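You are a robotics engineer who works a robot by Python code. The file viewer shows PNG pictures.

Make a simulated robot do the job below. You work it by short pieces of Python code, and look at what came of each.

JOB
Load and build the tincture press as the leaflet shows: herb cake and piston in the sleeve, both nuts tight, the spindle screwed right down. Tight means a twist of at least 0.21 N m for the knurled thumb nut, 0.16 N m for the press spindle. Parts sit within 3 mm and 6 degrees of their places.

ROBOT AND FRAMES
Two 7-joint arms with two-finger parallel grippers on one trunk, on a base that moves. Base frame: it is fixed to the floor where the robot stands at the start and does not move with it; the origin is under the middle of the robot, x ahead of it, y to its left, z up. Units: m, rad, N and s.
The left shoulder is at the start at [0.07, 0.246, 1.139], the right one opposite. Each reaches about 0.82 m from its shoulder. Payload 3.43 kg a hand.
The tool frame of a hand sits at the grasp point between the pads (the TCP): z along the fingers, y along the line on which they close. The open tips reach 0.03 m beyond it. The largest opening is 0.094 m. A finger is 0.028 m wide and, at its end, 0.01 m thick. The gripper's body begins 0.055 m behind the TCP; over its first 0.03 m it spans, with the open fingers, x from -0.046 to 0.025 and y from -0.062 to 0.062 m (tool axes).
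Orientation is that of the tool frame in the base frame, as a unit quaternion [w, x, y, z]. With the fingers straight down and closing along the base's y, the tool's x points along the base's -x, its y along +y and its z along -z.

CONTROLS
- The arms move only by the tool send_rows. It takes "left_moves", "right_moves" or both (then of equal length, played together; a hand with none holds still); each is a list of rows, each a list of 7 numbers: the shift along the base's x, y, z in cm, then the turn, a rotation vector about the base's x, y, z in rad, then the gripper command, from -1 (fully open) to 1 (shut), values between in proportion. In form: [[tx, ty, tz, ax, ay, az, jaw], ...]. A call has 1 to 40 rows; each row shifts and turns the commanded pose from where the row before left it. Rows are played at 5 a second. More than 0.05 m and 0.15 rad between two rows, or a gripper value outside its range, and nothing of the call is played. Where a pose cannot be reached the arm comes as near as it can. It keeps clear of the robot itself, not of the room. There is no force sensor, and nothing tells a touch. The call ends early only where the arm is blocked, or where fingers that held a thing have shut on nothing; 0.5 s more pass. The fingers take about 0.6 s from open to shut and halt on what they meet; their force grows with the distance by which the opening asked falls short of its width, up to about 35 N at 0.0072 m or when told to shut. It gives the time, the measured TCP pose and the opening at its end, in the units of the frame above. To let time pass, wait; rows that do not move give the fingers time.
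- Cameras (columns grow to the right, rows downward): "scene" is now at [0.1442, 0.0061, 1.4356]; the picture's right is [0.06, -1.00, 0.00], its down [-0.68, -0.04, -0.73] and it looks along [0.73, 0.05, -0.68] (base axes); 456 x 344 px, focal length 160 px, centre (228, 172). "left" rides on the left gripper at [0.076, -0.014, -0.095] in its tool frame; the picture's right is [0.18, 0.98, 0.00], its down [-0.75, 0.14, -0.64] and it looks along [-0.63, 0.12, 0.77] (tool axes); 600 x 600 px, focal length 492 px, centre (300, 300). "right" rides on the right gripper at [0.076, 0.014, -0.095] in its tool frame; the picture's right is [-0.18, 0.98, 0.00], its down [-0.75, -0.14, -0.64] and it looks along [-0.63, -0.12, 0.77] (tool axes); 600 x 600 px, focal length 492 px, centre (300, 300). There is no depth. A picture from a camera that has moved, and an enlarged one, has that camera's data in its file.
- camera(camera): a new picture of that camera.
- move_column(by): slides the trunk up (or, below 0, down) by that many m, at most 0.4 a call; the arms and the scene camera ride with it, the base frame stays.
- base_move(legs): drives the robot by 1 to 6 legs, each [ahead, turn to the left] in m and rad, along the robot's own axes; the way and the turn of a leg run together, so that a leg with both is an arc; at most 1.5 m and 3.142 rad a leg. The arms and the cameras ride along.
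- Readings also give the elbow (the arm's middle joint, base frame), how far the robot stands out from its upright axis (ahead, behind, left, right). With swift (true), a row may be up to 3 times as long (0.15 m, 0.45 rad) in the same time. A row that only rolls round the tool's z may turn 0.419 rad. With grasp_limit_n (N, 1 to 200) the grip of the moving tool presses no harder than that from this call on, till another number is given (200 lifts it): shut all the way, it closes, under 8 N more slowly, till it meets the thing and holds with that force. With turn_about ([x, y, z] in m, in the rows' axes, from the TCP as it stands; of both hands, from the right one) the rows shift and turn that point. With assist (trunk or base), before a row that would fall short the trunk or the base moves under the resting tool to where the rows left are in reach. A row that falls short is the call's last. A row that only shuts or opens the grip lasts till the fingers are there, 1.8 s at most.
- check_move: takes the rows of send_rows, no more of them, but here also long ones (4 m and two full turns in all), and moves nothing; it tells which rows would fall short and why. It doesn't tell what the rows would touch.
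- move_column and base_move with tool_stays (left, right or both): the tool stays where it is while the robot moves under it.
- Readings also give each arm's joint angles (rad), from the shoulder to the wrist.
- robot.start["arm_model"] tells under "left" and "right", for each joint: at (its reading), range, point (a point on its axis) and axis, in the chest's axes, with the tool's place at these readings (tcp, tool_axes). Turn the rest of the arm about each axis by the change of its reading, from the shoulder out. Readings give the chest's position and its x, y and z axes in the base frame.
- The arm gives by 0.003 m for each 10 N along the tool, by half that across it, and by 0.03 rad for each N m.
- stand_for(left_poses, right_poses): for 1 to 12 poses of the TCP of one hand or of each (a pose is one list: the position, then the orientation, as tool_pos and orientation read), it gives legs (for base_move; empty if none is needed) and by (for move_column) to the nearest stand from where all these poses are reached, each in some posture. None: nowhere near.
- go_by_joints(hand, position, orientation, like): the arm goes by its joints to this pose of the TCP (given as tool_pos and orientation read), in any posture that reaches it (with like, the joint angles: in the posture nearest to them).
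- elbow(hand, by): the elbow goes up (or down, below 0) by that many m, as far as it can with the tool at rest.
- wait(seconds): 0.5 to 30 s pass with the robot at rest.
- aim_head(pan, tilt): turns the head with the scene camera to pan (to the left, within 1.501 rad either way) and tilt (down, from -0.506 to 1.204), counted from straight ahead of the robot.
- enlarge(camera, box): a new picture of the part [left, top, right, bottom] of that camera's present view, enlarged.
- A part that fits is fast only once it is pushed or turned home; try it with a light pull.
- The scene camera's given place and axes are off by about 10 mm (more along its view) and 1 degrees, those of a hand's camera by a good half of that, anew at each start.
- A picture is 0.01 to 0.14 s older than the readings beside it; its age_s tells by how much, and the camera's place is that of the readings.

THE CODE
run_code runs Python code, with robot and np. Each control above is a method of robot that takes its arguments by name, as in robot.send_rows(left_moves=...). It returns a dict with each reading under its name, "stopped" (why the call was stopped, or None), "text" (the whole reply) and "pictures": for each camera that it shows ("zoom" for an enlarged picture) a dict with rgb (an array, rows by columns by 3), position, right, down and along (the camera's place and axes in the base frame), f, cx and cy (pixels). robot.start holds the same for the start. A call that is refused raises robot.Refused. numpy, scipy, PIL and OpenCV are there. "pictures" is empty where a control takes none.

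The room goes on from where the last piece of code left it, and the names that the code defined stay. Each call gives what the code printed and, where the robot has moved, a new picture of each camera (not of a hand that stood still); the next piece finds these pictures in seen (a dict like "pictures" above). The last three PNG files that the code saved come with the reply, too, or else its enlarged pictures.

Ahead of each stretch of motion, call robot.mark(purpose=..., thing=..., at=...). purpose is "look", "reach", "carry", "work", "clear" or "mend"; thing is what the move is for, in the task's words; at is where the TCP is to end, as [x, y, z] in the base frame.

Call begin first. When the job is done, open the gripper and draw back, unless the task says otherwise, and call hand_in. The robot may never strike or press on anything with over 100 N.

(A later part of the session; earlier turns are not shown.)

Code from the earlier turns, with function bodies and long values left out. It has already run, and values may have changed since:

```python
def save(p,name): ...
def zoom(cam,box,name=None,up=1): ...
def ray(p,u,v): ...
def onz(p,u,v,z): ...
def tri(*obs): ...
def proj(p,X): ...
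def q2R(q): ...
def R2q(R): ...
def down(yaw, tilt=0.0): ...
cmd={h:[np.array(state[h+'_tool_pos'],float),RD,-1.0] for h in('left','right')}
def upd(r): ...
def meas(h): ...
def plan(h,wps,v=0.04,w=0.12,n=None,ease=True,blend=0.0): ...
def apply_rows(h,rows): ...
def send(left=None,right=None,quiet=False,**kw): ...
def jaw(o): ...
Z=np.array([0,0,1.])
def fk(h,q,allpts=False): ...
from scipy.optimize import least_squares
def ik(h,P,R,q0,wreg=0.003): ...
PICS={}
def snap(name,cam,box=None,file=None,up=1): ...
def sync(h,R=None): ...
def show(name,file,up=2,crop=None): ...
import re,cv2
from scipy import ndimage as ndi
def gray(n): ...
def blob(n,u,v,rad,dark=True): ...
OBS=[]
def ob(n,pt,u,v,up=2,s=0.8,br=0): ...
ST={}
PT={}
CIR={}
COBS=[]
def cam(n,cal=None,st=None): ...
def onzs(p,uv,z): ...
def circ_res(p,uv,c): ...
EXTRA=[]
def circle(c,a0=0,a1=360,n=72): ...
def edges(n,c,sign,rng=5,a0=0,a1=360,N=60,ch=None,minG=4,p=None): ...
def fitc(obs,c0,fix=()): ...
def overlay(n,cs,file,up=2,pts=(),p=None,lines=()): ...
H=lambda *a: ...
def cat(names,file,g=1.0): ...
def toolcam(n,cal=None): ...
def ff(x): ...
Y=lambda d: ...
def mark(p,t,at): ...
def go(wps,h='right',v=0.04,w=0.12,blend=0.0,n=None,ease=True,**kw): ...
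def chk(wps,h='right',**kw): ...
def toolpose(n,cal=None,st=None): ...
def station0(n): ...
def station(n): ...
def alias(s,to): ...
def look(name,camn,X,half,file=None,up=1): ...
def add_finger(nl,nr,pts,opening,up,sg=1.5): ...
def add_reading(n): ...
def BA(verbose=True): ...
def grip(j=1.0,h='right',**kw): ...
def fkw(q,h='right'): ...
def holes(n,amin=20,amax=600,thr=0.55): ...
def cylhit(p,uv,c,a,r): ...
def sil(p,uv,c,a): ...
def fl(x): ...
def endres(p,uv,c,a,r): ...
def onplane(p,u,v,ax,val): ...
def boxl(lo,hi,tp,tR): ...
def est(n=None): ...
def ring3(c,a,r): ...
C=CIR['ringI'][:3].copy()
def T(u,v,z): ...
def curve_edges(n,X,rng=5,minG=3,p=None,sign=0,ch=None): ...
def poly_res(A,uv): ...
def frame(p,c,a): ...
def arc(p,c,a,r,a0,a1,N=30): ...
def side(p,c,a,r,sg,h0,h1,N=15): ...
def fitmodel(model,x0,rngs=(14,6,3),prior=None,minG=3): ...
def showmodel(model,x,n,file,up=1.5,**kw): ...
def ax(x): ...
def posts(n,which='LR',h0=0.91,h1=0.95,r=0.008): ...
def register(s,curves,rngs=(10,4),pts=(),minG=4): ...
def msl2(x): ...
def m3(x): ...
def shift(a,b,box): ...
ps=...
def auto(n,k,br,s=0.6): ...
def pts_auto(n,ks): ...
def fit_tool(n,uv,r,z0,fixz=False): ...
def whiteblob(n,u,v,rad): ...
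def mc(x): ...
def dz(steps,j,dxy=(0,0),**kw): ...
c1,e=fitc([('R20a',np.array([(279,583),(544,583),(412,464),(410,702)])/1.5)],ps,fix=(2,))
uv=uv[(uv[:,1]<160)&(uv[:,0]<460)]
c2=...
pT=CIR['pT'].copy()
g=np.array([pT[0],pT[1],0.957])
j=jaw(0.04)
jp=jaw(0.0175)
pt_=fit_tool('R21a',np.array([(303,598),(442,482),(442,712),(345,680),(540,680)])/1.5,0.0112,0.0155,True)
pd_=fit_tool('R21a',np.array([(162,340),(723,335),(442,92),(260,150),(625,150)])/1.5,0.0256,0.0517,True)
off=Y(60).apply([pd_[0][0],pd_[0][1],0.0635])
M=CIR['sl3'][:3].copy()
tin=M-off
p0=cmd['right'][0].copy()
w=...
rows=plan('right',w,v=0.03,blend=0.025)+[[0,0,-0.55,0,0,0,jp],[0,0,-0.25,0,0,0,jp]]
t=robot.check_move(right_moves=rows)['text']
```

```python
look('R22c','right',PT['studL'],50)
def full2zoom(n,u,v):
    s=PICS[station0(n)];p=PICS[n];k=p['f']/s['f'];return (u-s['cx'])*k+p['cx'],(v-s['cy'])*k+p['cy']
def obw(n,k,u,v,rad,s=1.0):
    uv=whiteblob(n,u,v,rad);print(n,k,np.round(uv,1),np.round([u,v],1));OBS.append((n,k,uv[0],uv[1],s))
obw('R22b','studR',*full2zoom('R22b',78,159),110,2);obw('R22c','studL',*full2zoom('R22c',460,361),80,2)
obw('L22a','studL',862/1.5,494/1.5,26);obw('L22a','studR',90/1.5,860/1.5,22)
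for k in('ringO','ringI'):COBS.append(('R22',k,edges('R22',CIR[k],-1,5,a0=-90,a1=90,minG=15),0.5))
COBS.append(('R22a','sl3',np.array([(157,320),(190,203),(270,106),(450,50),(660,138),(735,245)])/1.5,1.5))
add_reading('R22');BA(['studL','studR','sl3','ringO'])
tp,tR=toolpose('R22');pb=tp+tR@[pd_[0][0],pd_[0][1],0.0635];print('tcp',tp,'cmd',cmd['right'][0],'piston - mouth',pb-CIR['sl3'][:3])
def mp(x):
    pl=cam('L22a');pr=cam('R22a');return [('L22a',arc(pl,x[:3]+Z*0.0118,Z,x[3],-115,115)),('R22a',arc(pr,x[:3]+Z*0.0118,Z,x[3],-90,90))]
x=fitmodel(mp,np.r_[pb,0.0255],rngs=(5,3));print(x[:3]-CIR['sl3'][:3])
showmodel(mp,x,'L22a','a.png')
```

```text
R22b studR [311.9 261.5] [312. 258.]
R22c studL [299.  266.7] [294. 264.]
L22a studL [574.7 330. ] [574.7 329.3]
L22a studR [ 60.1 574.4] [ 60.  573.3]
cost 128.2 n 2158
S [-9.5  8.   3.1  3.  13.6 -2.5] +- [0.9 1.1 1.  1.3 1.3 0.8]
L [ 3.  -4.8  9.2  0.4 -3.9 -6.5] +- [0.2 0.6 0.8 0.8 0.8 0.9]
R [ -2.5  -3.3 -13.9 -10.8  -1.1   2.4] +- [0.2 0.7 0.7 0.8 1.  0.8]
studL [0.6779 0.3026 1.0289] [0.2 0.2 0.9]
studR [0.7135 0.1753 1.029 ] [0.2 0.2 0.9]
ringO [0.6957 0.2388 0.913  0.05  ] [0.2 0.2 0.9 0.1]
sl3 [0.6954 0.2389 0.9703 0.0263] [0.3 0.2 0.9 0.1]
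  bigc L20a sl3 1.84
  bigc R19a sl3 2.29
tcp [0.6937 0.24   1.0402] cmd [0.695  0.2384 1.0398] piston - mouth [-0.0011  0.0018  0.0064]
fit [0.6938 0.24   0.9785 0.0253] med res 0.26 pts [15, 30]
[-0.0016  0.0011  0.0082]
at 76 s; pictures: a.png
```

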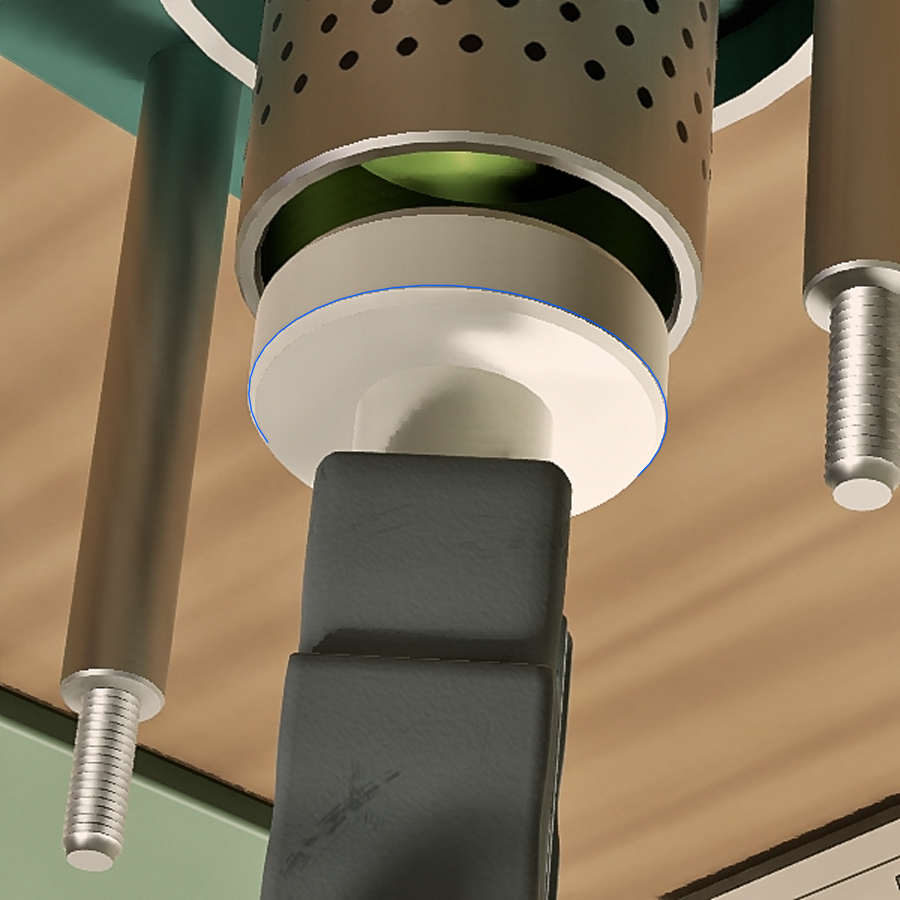

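```python
def reg_studs(s,which='LR',verbose=True):
    """register a hand camera station on the stud tips"""
    camn={'R':'right','L':'left'}[s[0]];pts=[]
    for k in which:
        n=s+'s'+k;look(n,camn,PT['stud'+k],50);p=cam(n);c=np.r_[PT['stud'+k],0.00295];g=gray(n)
        A=proj(p,circle(c));u,v=proj(p,c[:3]);m=np.zeros(g.shape,np.uint8);cv2.fillPoly(m,[(A*16).astype(np.int32)],1,shift=4)
        sm=ndi.gaussian_filter(g,1);fl_=((ndi.maximum_filter(sm,5)-ndi.minimum_filter(sm,5))<6)&(sm>0.8*np.percentile(sm[ndi.binary_dilation(m,iterations=25)],98))
        lab,kk=ndi.label(ndi.binary_opening(fl_,iterations=2));best=None
        for i in range(1,kk+1):
            mm=ndi.binary_dilation(lab==i,iterations=4);ar=mm.sum()/m.sum()
            if 0.6<ar<1.45:
                yy,xx=np.nonzero(mm);d=np.hypot(xx.mean()-u,yy.mean()-v)
                if best is None or d<best[0]:best=(d,xx.mean()+.5,yy.mean()+.5,ar)
        if best is None: print('stud',k,'not found');continue
        if verbose:print(n,np.round(best,2))
        pts.append((n,c[:3],np.array(best[1:3])))
    rd=PICS[s][s[0]][0]
    def f(x): return np.concatenate([(proj(cam(n,st={s:x}),P)-uv)/2 for n,P,uv in pts]+[x/np.array([.0006]*3+[.0007]*3),(toolpose(s,st={s:x})[0]-rd)/0.001])
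    r=least_squares(f,np.zeros(6),x_scale=1e-3);ST[s]=r.x
    print('reg',s,(r.x*1000).round(2),'res',r.fun[:2*len(pts)].round(1),'tcp',toolpose(s)[0],'- cmd',((toolpose(s)[0]-cmd[camn][0])*1000).round(1))
dz([-2.5,-2],jp,(0.001,-0.0009))
reg_studs('R23');tp,tR=toolpose('R23');pb=tp+tR@[pd_[0][0]+0.0003,pd_[0][1],0.0635];print('piston - mouth',pb-CIR['sl3'][:3])
```

```text
right t 77.2 pos [0.6949 0.2389 1.0356] err mm [-1.1  1.4  0.3] rot err [ 0.0027 -0.0007  0.0018] open 0.0231 q [2.016, 0.227, 1.014, 1.463, -0.648, -1.436, 1.072]
R23sL [ 17.18 286.3  310.93   1.01]
R23sR [ 27.48 285.35 321.01   1.01]
reg R23 [-0.88 -0.06 -0.53  0.13  0.22 -0.21] res [-0.2  0.4  0.3 -0.5] tcp [0.6953 0.2385 1.0356] - cmd [-0.7  1.   0.3]
piston - mouth [0.0004 0.0001 0.0018]
at 77 s; pictures: scene, right, 187_zoom.png, 188_zoom.png
```

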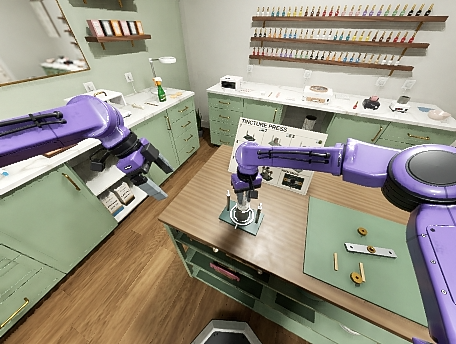

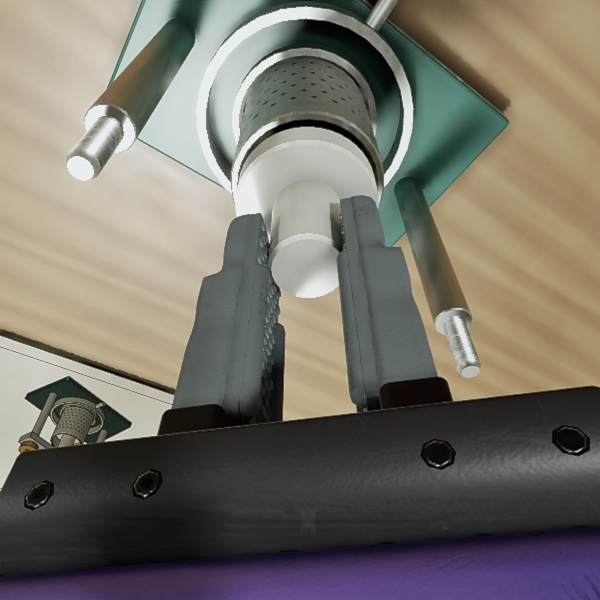

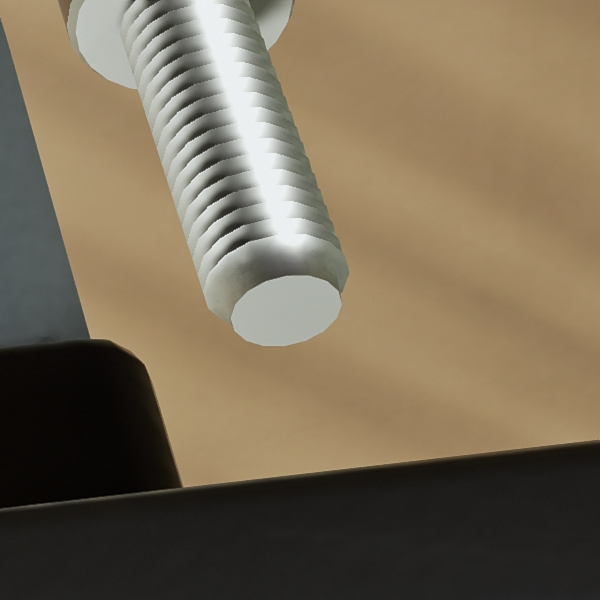

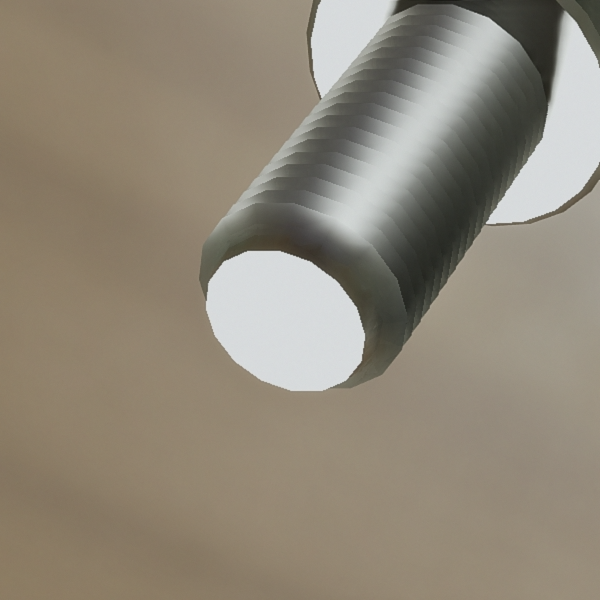

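```python
dz([-1.5,-2,-2,-2.5,-3],jp,(-0.0003,0.0001))
if meas('right')[0][2]-cmd['right'][0][2]<0.002:
    dz([-4,-5,-5,-4,-2.5,-1.5],jp)
reg_studs('R24',which='R')
look('R24a','right',M,125,'a.png',1.2);look('L24a','left',M+Z*0.015,60,'b.png',1.2)
print('stem in hand',shift('R21','R24',(262,225,345,305)))
```

```text
right t 78.6 pos [0.6952 0.2394 1.0246] err mm [-0.5  1.8  0.3] rot err [ 0.0027 -0.0007  0.0018] open 0.0231 q [2.0, 0.22, 1.004, 1.463, -0.667, -1.41, 1.066]
right t 80.1 pos [0.6953 0.24   1.0023] err mm [-0.4  2.4  0. ] rot err [ 0.001  -0.0017  0.0018] open 0.0231 q [1.969, 0.209, 0.979, 1.459, -0.702, -1.363, 1.054]
R24sR [ 17.76 150.37 315.93   1.02]
reg R24 [-0.19 -0.14 -0.57 -0.03  0.07 -0.02] res [-0.1 -0.1] tcp [0.6954 0.2382 1.0033] - cmd [-0.3  0.6  1. ]
stem in hand [ 0.44 -0.59]
at 80 s; pictures: scene, right, a.png, b.png
```

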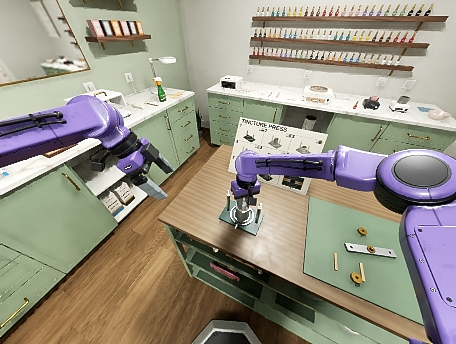

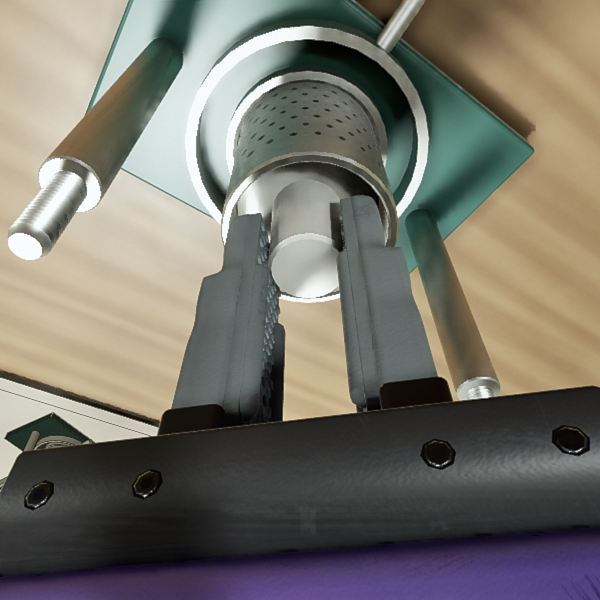

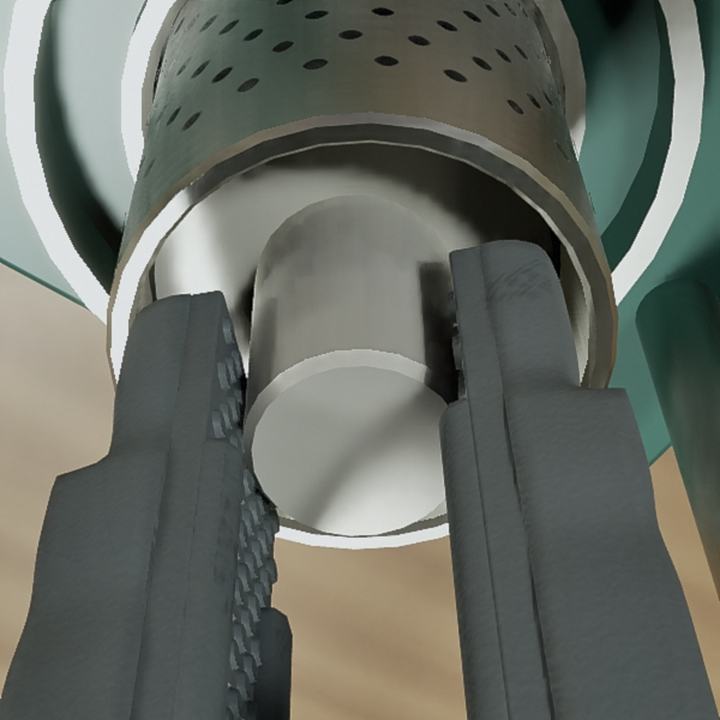

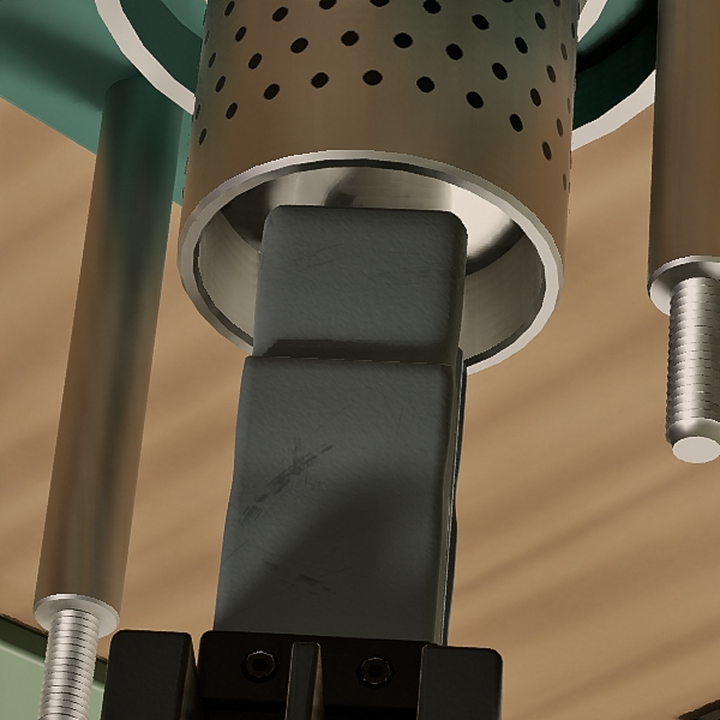

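```python
tcR=toolcam('R24')
for dx in(0,0.003,0.006):print(dx,proj(tcR,np.array([[0.066-dx,0,0.0192],[-0.066-dx,0,0.0192]])).round(0).tolist())
bd=PT['hL']-PT['hR'];BH=np.arctan2(bd[1],bd[0]);ba=np.array([np.cos(BH),np.sin(BH),0]);bc=(PT['hL']+PT['hR'])/2;print(np.degrees(BH),bc)
gb=np.array([*(bc-ba*0.003)[:2],0.9255])
j=jaw(0.034);p0=cmd['right'][0].copy()
mark('clear','piston',p0+Z*0.085)
grip(j)
w=[(p0+Z*0.087,Y(62),j),([0.76,0.08,1.088],Y(90),jaw(0.046)),(gb+[-0.008,0.015,0.08],down(BH),jaw(0.046)),(gb+Z*0.038,down(BH),jaw(0.046))]
rows=plan('right',w,v=0.04,blend=0.02)+[[0,0,-0.6,0,0,0,jaw(0.046)]]
t=robot.check_move(right_moves=rows)['text'];print(len(rows),t)
if t.startswith('every'):
    mark('reach','crossbar',gb);send(right=rows)
    snap('R25','right');overlay('R25',[],'a.png',2,pts=[PT[k] for k in('hL','hR','bFL','bBL','bFR','bBR','nutA')]);print(toolpose('R25')[0])
    look('L25a','left',C+Z*0.085,85,'b.png',1.5);look('S25a','scene',C+Z*0.04,28,'c.png',2)
```

```text
0 [[256.0, 21.0], [338.0, 395.0]]
0.003 [[259.0, 36.0], [339.0, 399.0]]
0.006 [[262.0, 51.0], [340.0, 404.0]]
124.24098790303741 [ 0.9054 -0.1974  0.9059]
right t 80.7 pos [0.6963 0.2386 1.0021] err mm [ 0.6  1.  -0.2] rot err [ 0.001  -0.0017  0.0018] open 0.034 q [1.967, 0.208, 0.977, 1.459, -0.705, -1.36, 1.054]
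18 every row is in reach
right t 85.0 pos [ 0.9077 -0.1991  0.9568] err mm [ 0.6  0.8 -0.7] rot err [0.0019 0.0035 0.0056] open 0.0459 q [2.096, 1.637, 0.869, 1.813, -1.131, -1.686, -0.775]
[ 0.9087 -0.1984  0.9569]
at 85 s; pictures: scene, right, a.png, b.png, c.png
```

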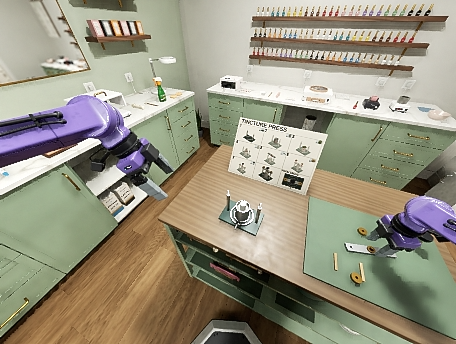

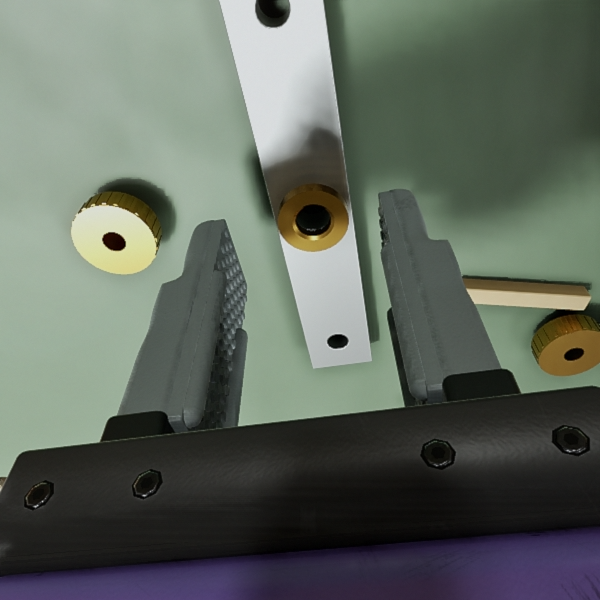

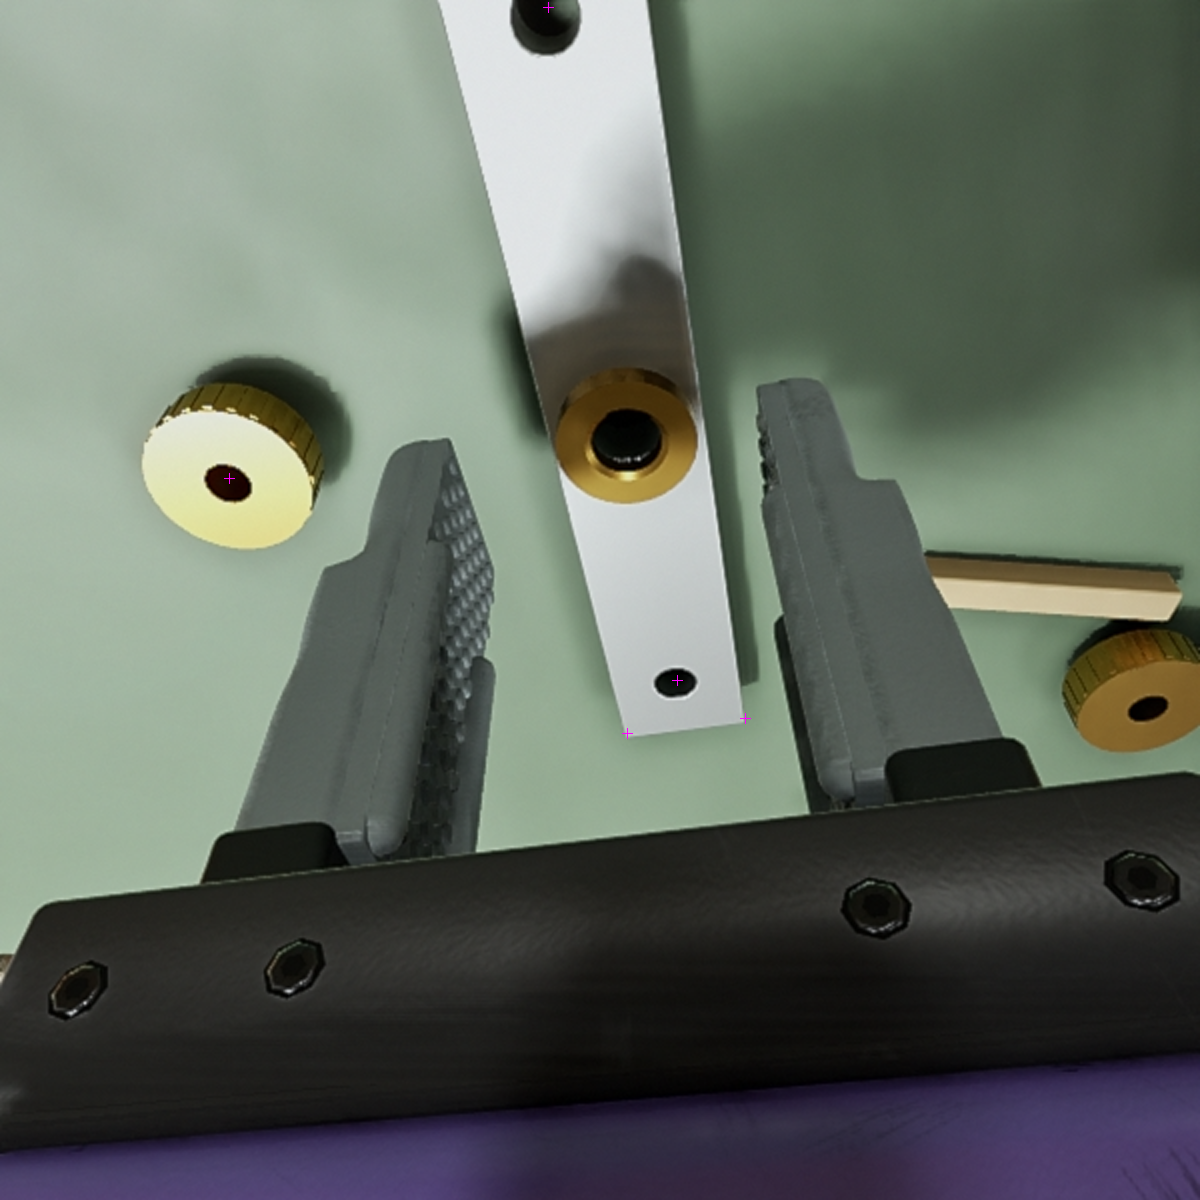

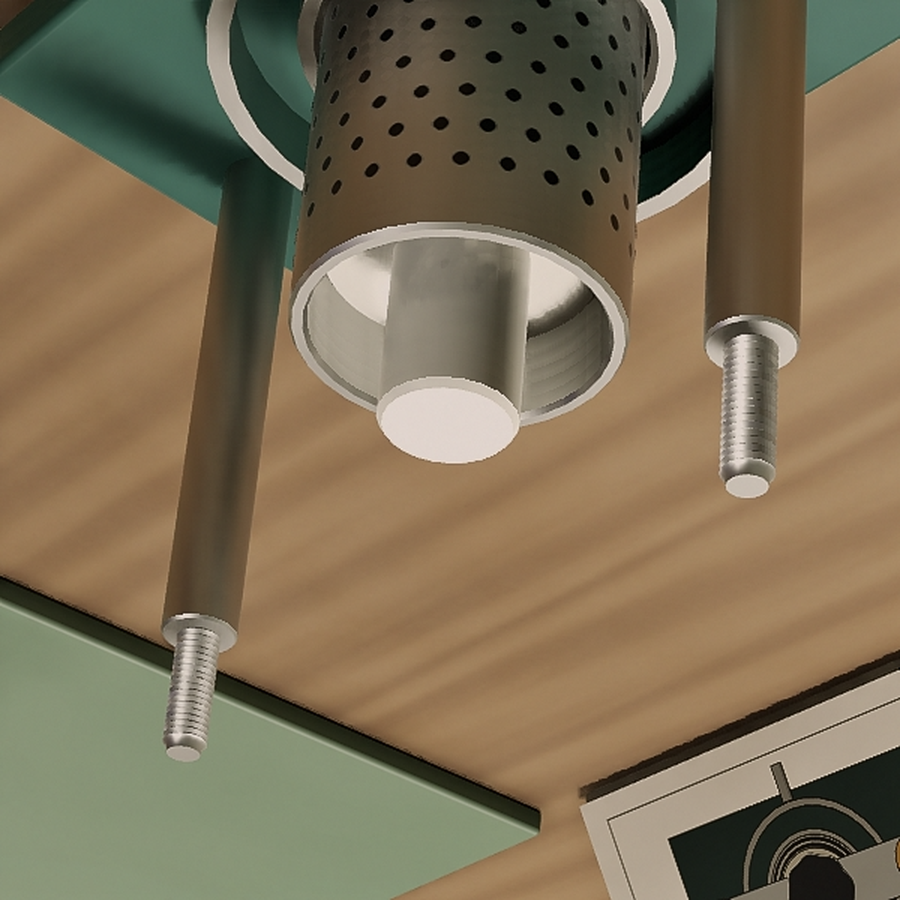

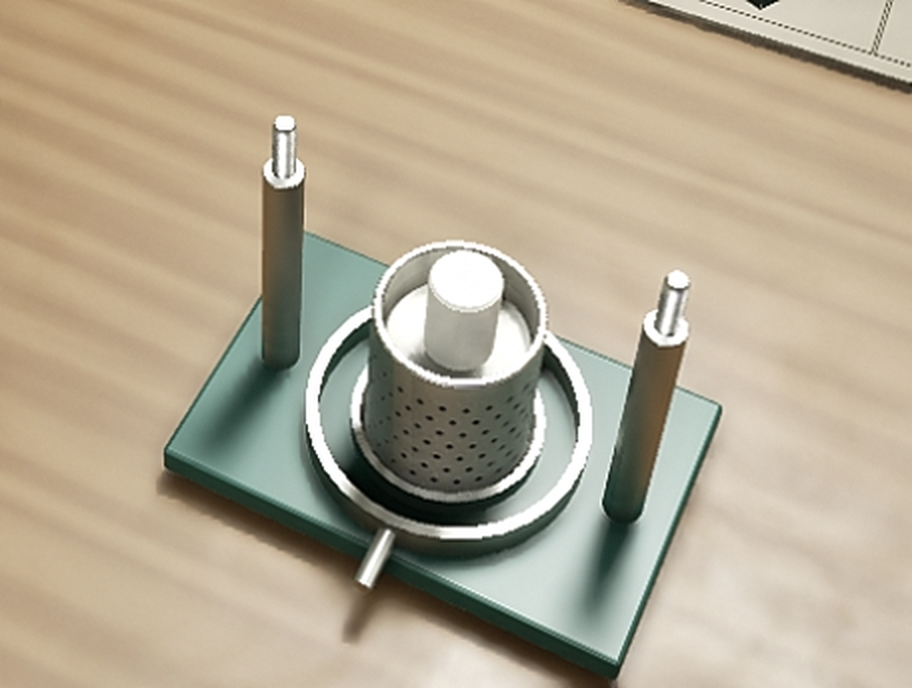

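```python
for k,br in(('nutA',20),('nutB',15),('hL',15)):auto('R25',k,br,0.4)
add_reading('R25')
obw('L25a','studL',747/1.5,486/1.5,20);obw('L25a','studR',183.5/1.5,754/1.5,16)
BA(['hL','hR','nutA','nutB','studL','studR','fg'])
print('tcp',toolpose('R25')[0],cmd['right'][0])
look('R25a','right',PT['nutA']-Z*0.004,60,'a.png',1.5)
print('hole',fitc([('R25',H((510,14),(581,18),(547,55),(520,42),(572,44)))],np.r_[PT['hR'],0.0045],fix=(2,)))
print('nut',fitc([('R25',H((142,462),(318,500),(245,549),(205,408)))],np.r_[PT['nutA'],0.015],fix=(2,)))
print('piston top',fitc([('L25a',np.array([(380,422),(518,430),(445,387),(452,464)])/1.5),('S25a',H((432,280),(502,280),(467,250),(467,308)))],[*C[:2],0.987,0.011]))
print('shoulder',fitc([('L25a',np.array([(706,345),(797,349),(712,359),(790,363)])/1.5)],[*PT['studL'][:2],1.005,0.0075],fix=(0,1)))
print('stud',fitc([('R23sR',np.array([(200,275),(409,330),(290,203),(375,250)]))],np.r_[PT['studR']-Z*0.001,0.004],fix=(0,1)))
print('mat by bar edge',onplane(cam('R15'),392.5,335,0,PT['bFL'][0]),onplane(cam('L2b'),671/2,419/2,1,PT['bFL'][1]))
```

```text
R25 nutA -0.7 2.3
R25 nutB -1.9 1.4
R25 hL -0.9 1.3
L25a studL [498.1 324.5] [498. 324.]
L25a studR [122.3 503.2] [122.3 502.7]
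cost 131.9 n 2195
S [-9.4  8.1  3.4  2.9 13.4 -2.5] +- [0.9 1.1 1.  1.3 1.3 0.8]
L [ 3.  -4.8  9.3  0.6 -4.  -6.5] +- [0.2 0.6 0.7 0.8 0.7 0.9]
R [ -2.5  -3.4 -13.9 -10.8  -0.5   2.4] +- [0.2 0.6 0.7 0.8 0.9 0.7]
hL [ 0.8681 -0.1426  0.9058] [0.2 0.3 1. ]
hR [ 0.9425 -0.2518  0.9058] [0.3 0.3 1. ]
nutA [ 0.968  -0.1595  0.9092] [0.3 0.3 1. ]
nutB [ 0.7691 -0.1806  0.9091] [0.3 0.3 1. ]
studL [0.6779 0.3026 1.0288] [0.2 0.2 0.9]
studR [0.7134 0.1753 1.0289] [0.2 0.2 0.9]
fg [0.0137 0.0476 0.0288 0.    ] [0.1 0.2 1.  1. ]
  bigc L20a sl3 1.85
  bigc R19a sl3 2.3
tcp [ 0.9084 -0.199   0.9568] [ 0.9071 -0.1999  0.9575]
hole (array([ 0.9423, -0.2516,  0.9058,  0.0049]), 0.13)
nut (array([ 0.9675, -0.1598,  0.9092,  0.0155]), 0.24)
piston top (array([0.6961, 0.2379, 0.9883, 0.0115]), 0.22)
shoulder (array([0.6779, 0.3026, 1.0047, 0.0066]), 0.4)
stud (array([0.7134, 0.1753, 1.0287, 0.004 ]), 0.78)
mat by bar edge [ 0.8478 -0.1371  0.8944] [ 0.8467 -0.1374  0.895 ]
at 85 s; pictures: a.png
```

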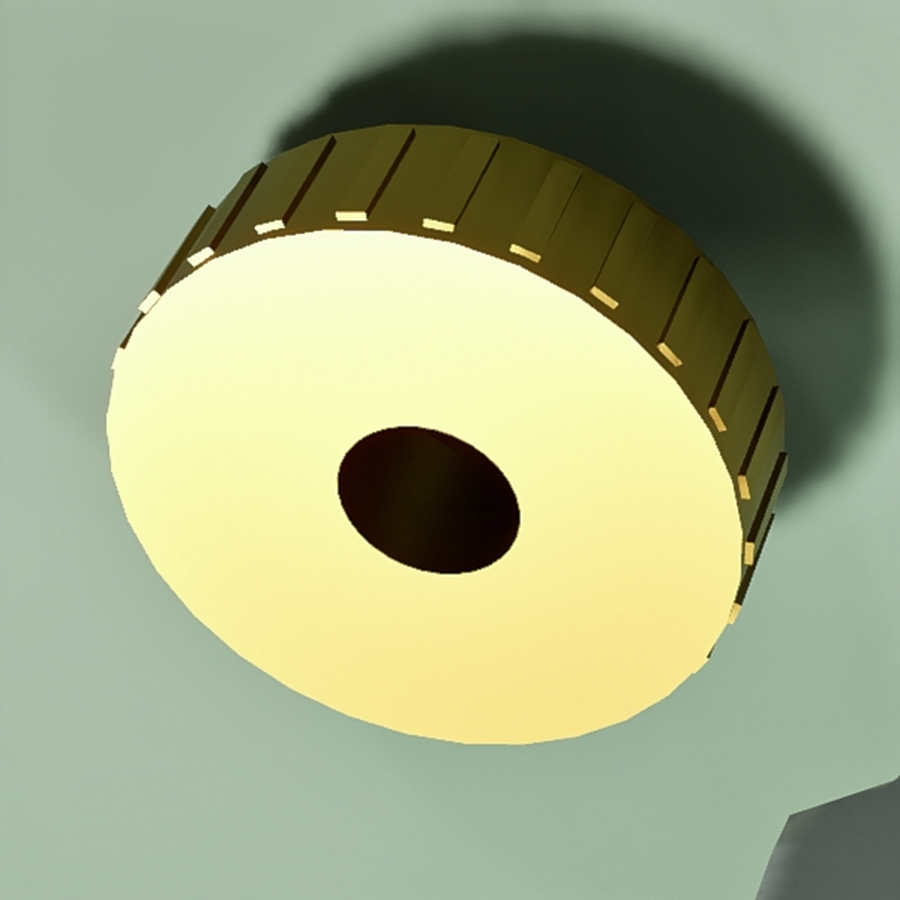

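```python
j=jaw(0.044)
dz([-8,-10,-8,-4,-1.7],j,(-0.0008,-0.0004))
grip(1.0)
def bar_in_tool(s,zt):
    out=[]
    if s not in PICS:snap(s,'right')
    for k,x in(('R',0.063),('L',-0.069)):
        u,v=proj(toolcam(s),np.array([x,0,zt]));u=np.clip(u,50,550);v=np.clip(v,50,550);n=s+'h'+k;snap(n,'right',[round(u-50),round(v-50),round(u+50),round(v+50)])
        p=toolcam(n);c=np.array([x,0,zt,0.0049])
        for rg in(40,12,4):
            uv=edges(n,c,1,rg,p=p,minG=6);c,e=fitc([(p,uv)],c,fix=(2,))
        print(n,c,e,len(uv));out.append(c[:3])
    return out
snap('R26','right');tp,tR=toolpose('R26');print(tp)
zt=(tp[2]+meas('right')[0][2])/2-0.9058;hb=bar_in_tool('R26',zt);cat(['R26hR','R26hL'],'a.png')
```

```text
right t 86.6 pos [ 0.9059 -0.1988  0.9252] err mm [-0.4  1.5 -0.6] rot err [0.0019 0.0035 0.0056] open 0.0429 q [2.056, 1.613, 0.81, 1.794, -1.192, -1.555, -0.826]
right t 87.2 pos [ 0.906  -0.1988  0.9255] err mm [-0.3  1.5 -0.3] rot err [0.0019 0.0035 0.0056] open 0.0278 q [2.056, 1.613, 0.81, 1.794, -1.192, -1.555, -0.826]
[ 0.9068 -0.2023  0.9251]
R26hR [0.0626 0.     0.0195 0.0051] 1.71 60
R26hL [-0.0692 -0.0001  0.0195  0.0047] 0.46 60
at 87 s; pictures: scene, right, a.png
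```

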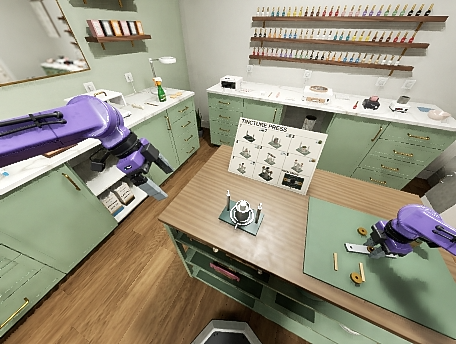

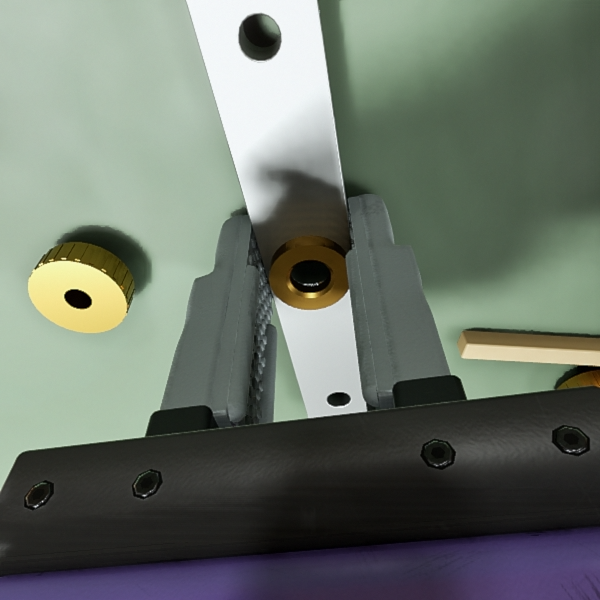

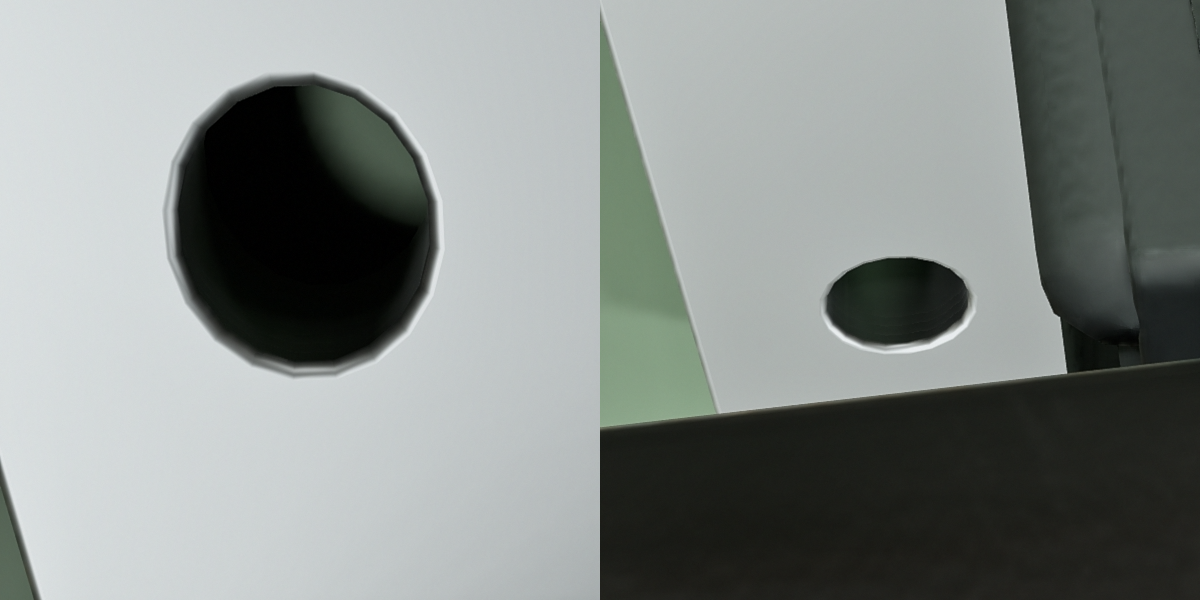

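```python
sd_=PT['studL']-PT['studR'];SH=np.arctan2(sd_[1],sd_[0]);Pv=np.array([np.cos(SH),np.sin(SH),0]);Pu=np.array([Pv[1],-Pv[0],0]);C=(PT['studL']+PT['studR'])/2;print(np.degrees(SH),C)
RB=down(SH-0.002);tb=C-Pv*0.0033+Z*0.0313
p0=cmd['right'][0].copy()
w=[(p0+Z*0.05,down(BH),1),([0.80,-0.02,1.075],down((BH+SH)/2),1),(tb-Pv*0.06+Z*0.035,RB,1),(tb+Z*0.028,RB,1),(tb+Z*0.014,RB,1)]
rows=plan('right',w,v=0.028,blend=0.015)+[[0,0,-0.5,0,0,0,1],[0,0,-0.3,0,0,0,1]]
t=robot.check_move(right_moves=rows)['text'];print(len(rows),t)
if t.startswith('every'):
    mark('carry','crossbar',tb-Z*0.024);send(right=rows)
    hb2=bar_in_tool('R27',zt);print(toolpose('R27')[0],cmd['right'][0])
    overlay('R27hR',[np.r_[PT['studR'],0.00295]],'a.png',1);look('L27a','left',C,75,'b.png',1.5);look('S27a','scene',C,28,'c.png',2)
```

```text
105.6074383653584 [0.6957 0.2389 1.0289]
24 every row is in reach
right t 92.5 pos [0.6959 0.237  1.0668] err mm [-0.6  1.2  0.6] rot err [ 0.002  -0.004   0.0006] open 0.0278 q [1.99, 0.276, 1.141, 1.463, -0.658, -1.59, 0.363]
R27hR [ 0.0626 -0.0001  0.0195  0.0051] 0.47 60
R27hL [-0.0692 -0.0001  0.0195  0.0047] 0.4 60
[0.6955 0.2369 1.0676] [0.6965 0.2358 1.0662]
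at 92 s; pictures: scene, right, a.png, b.png, c.png
```

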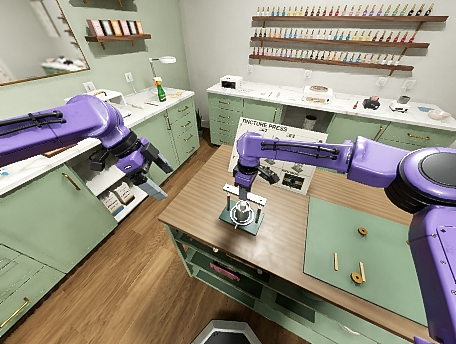

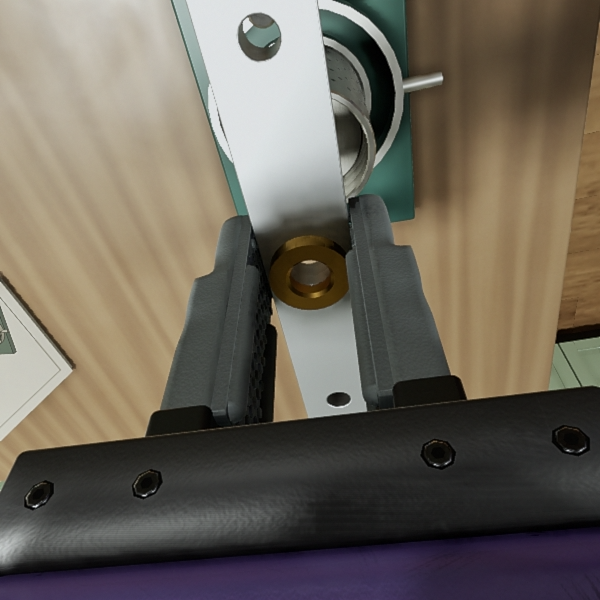

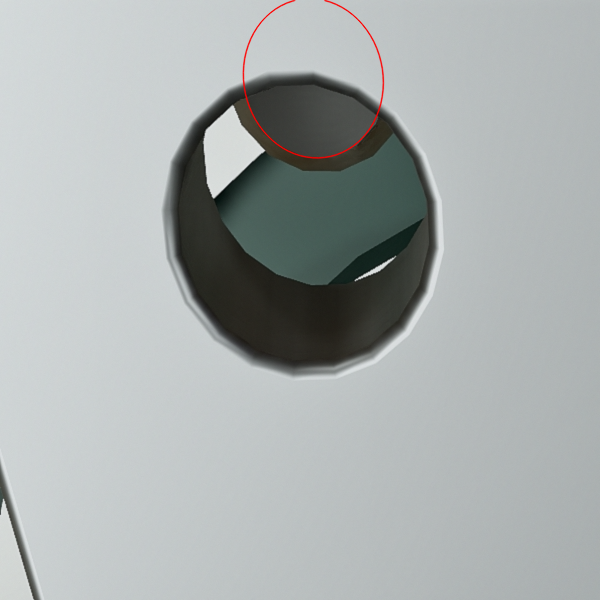

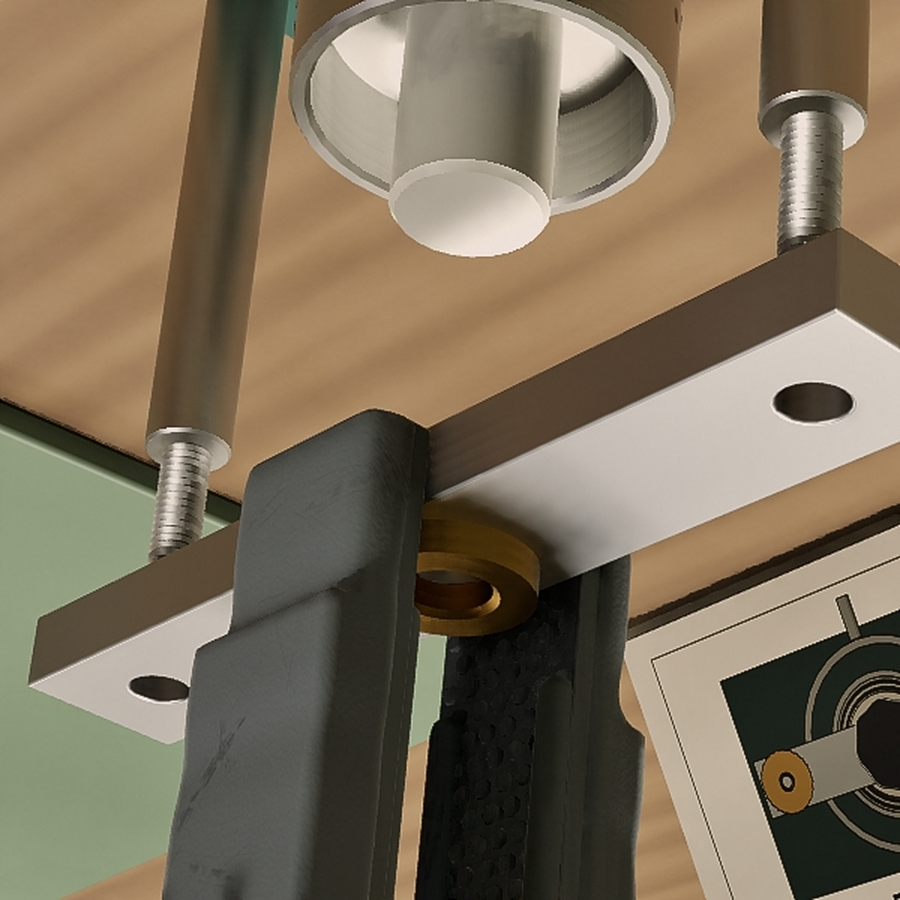

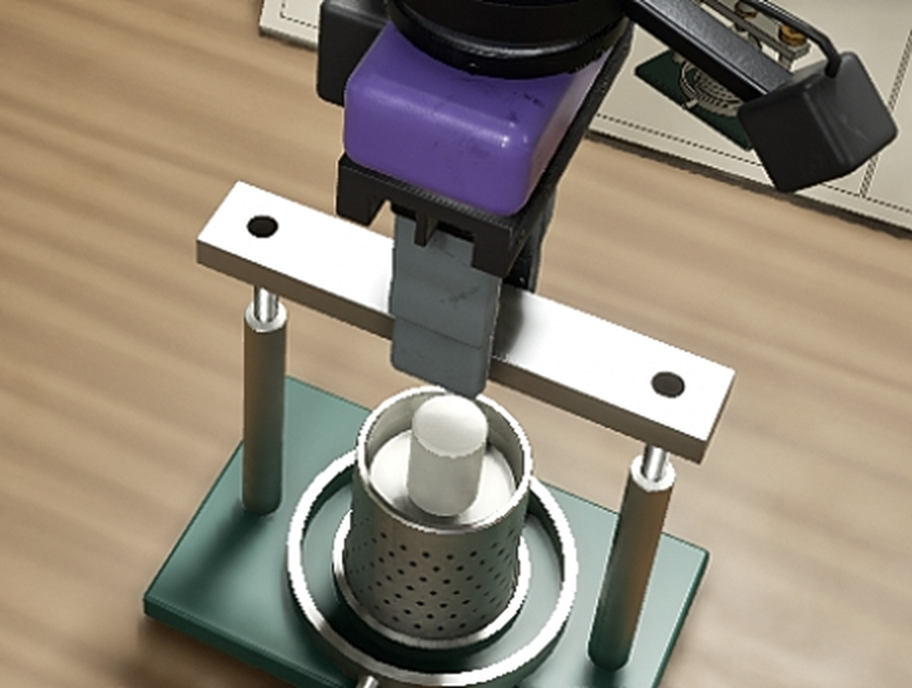

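```python
def lateral(n,uv,P):
    """sideways offset of a picture point from the upright line through P, and its direction"""
    o,d=ray(cam(n),*uv);nn=np.cross(Z,d);nn/=np.linalg.norm(nn);t=((P-o)[:2]@d[:2])/(d[:2]@d[:2]);return (o-P)@nn,nn[:2],(o+t*d)[2]
def rel(P,*items):
    A=[];b=[]
    for n,uv,ref in items:
        l,nn,z=lateral(n,uv,P);l0=lateral(n,ref,P)[0] if ref is not None else 0;A.append(nn);b.append(l-l0);print('  ',n,'lat',round((l-l0)*1000,2),'ref',round(l0*1000,2),nn,'z',round(z,4))
    return np.linalg.lstsq(np.array(A),np.array(b),rcond=None)[0]
tp,tR=toolpose('R27')
for k,h in zip('RL',hb2):print(k,(tp+tR@h-PT['stud'+k])*1000)
print('L',rel(PT['studL'],('L27a',(814/1.5,402.5/1.5),(812.5/1.5,123/1.5)),('S27a',(262.5/2,226/2),(265.5/2,316/2)))*1000)
print('R',rel(PT['studR'],('L27a',(161.5/1.5,689/1.5),(188.5/1.5,450/1.5)),('S27a',(668/2,384/2),(652.5/2,473/2)))*1000)
```

```text
R [-0.7757  1.3629 19.2683]
L [-0.8971  0.9577 19.3106]
   L27a lat 1.33 ref 0.18 [0.4472 0.8944] z 1.046
   S27a lat 1.52 ref -0.41 [-0.6682  0.744 ] z 1.0475
L [-0.3958  1.6867]
   L27a lat 0.82 ref 0.42 [0.6455 0.7638] z 1.0469
   S27a lat 1.81 ref -0.41 [-0.3985  0.9172] z 1.0473
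R [-0.6993  1.6691]
at 92 s; pictures: none, as the robot has not moved
```

```python
dz([-2.5,-2.5,-2,-2,-2,-2],1,(0.0006,-0.0012))
ez=meas('right')[0][2]-cmd['right'][0][2];er=(meas('right')[1]*cmd['right'][1].inv()).magnitude()
hb3=bar_in_tool('R28',zt)
if ez<0.0022 and er<0.012 and np.abs(np.array(hb3)-hb2).max()<0.0006:
    dz([-4,-5,-4,-3,-2,-1.3],1)
    hb3=bar_in_tool('R29',zt);print(toolpose('R29')[0])
    show('R29hR','a.png',1);look('L29a','left',C-Z*0.02,85,'b.png',1.5);look('S29a','scene',C-Z*0.02,28,'c.png',2)
```

```text
right t 94.0 pos [0.6961 0.2363 1.052 ] err mm [-1.   1.7 -1.2] rot err [ 0.002  -0.004   0.0006] open 0.0278 q [1.974, 0.281, 1.126, 1.475, -0.688, -1.557, 0.354]
R28hR [ 0.0626 -0.0001  0.0195  0.0051] 0.52 60
R28hL [-0.0691 -0.      0.0195  0.0048] 0.81 60
right t 95.4 pos [0.6968 0.2352 1.0355] err mm [-0.3  0.6  1.6] rot err [ 0.0048 -0.0036  0.0006] open 0.0278 q [1.93, 0.284, 1.133, 1.48, -0.738, -1.532, 0.36]
R29hR [ 0.0627 -0.0003  0.0195  0.005 ] 0.96 38
R29hL [-0.0692 -0.0001  0.0195  0.0048] 0.82 44
[0.6957 0.2344 1.0375]
at 95 s; pictures: scene, right, a.png, b.png, c.png
```

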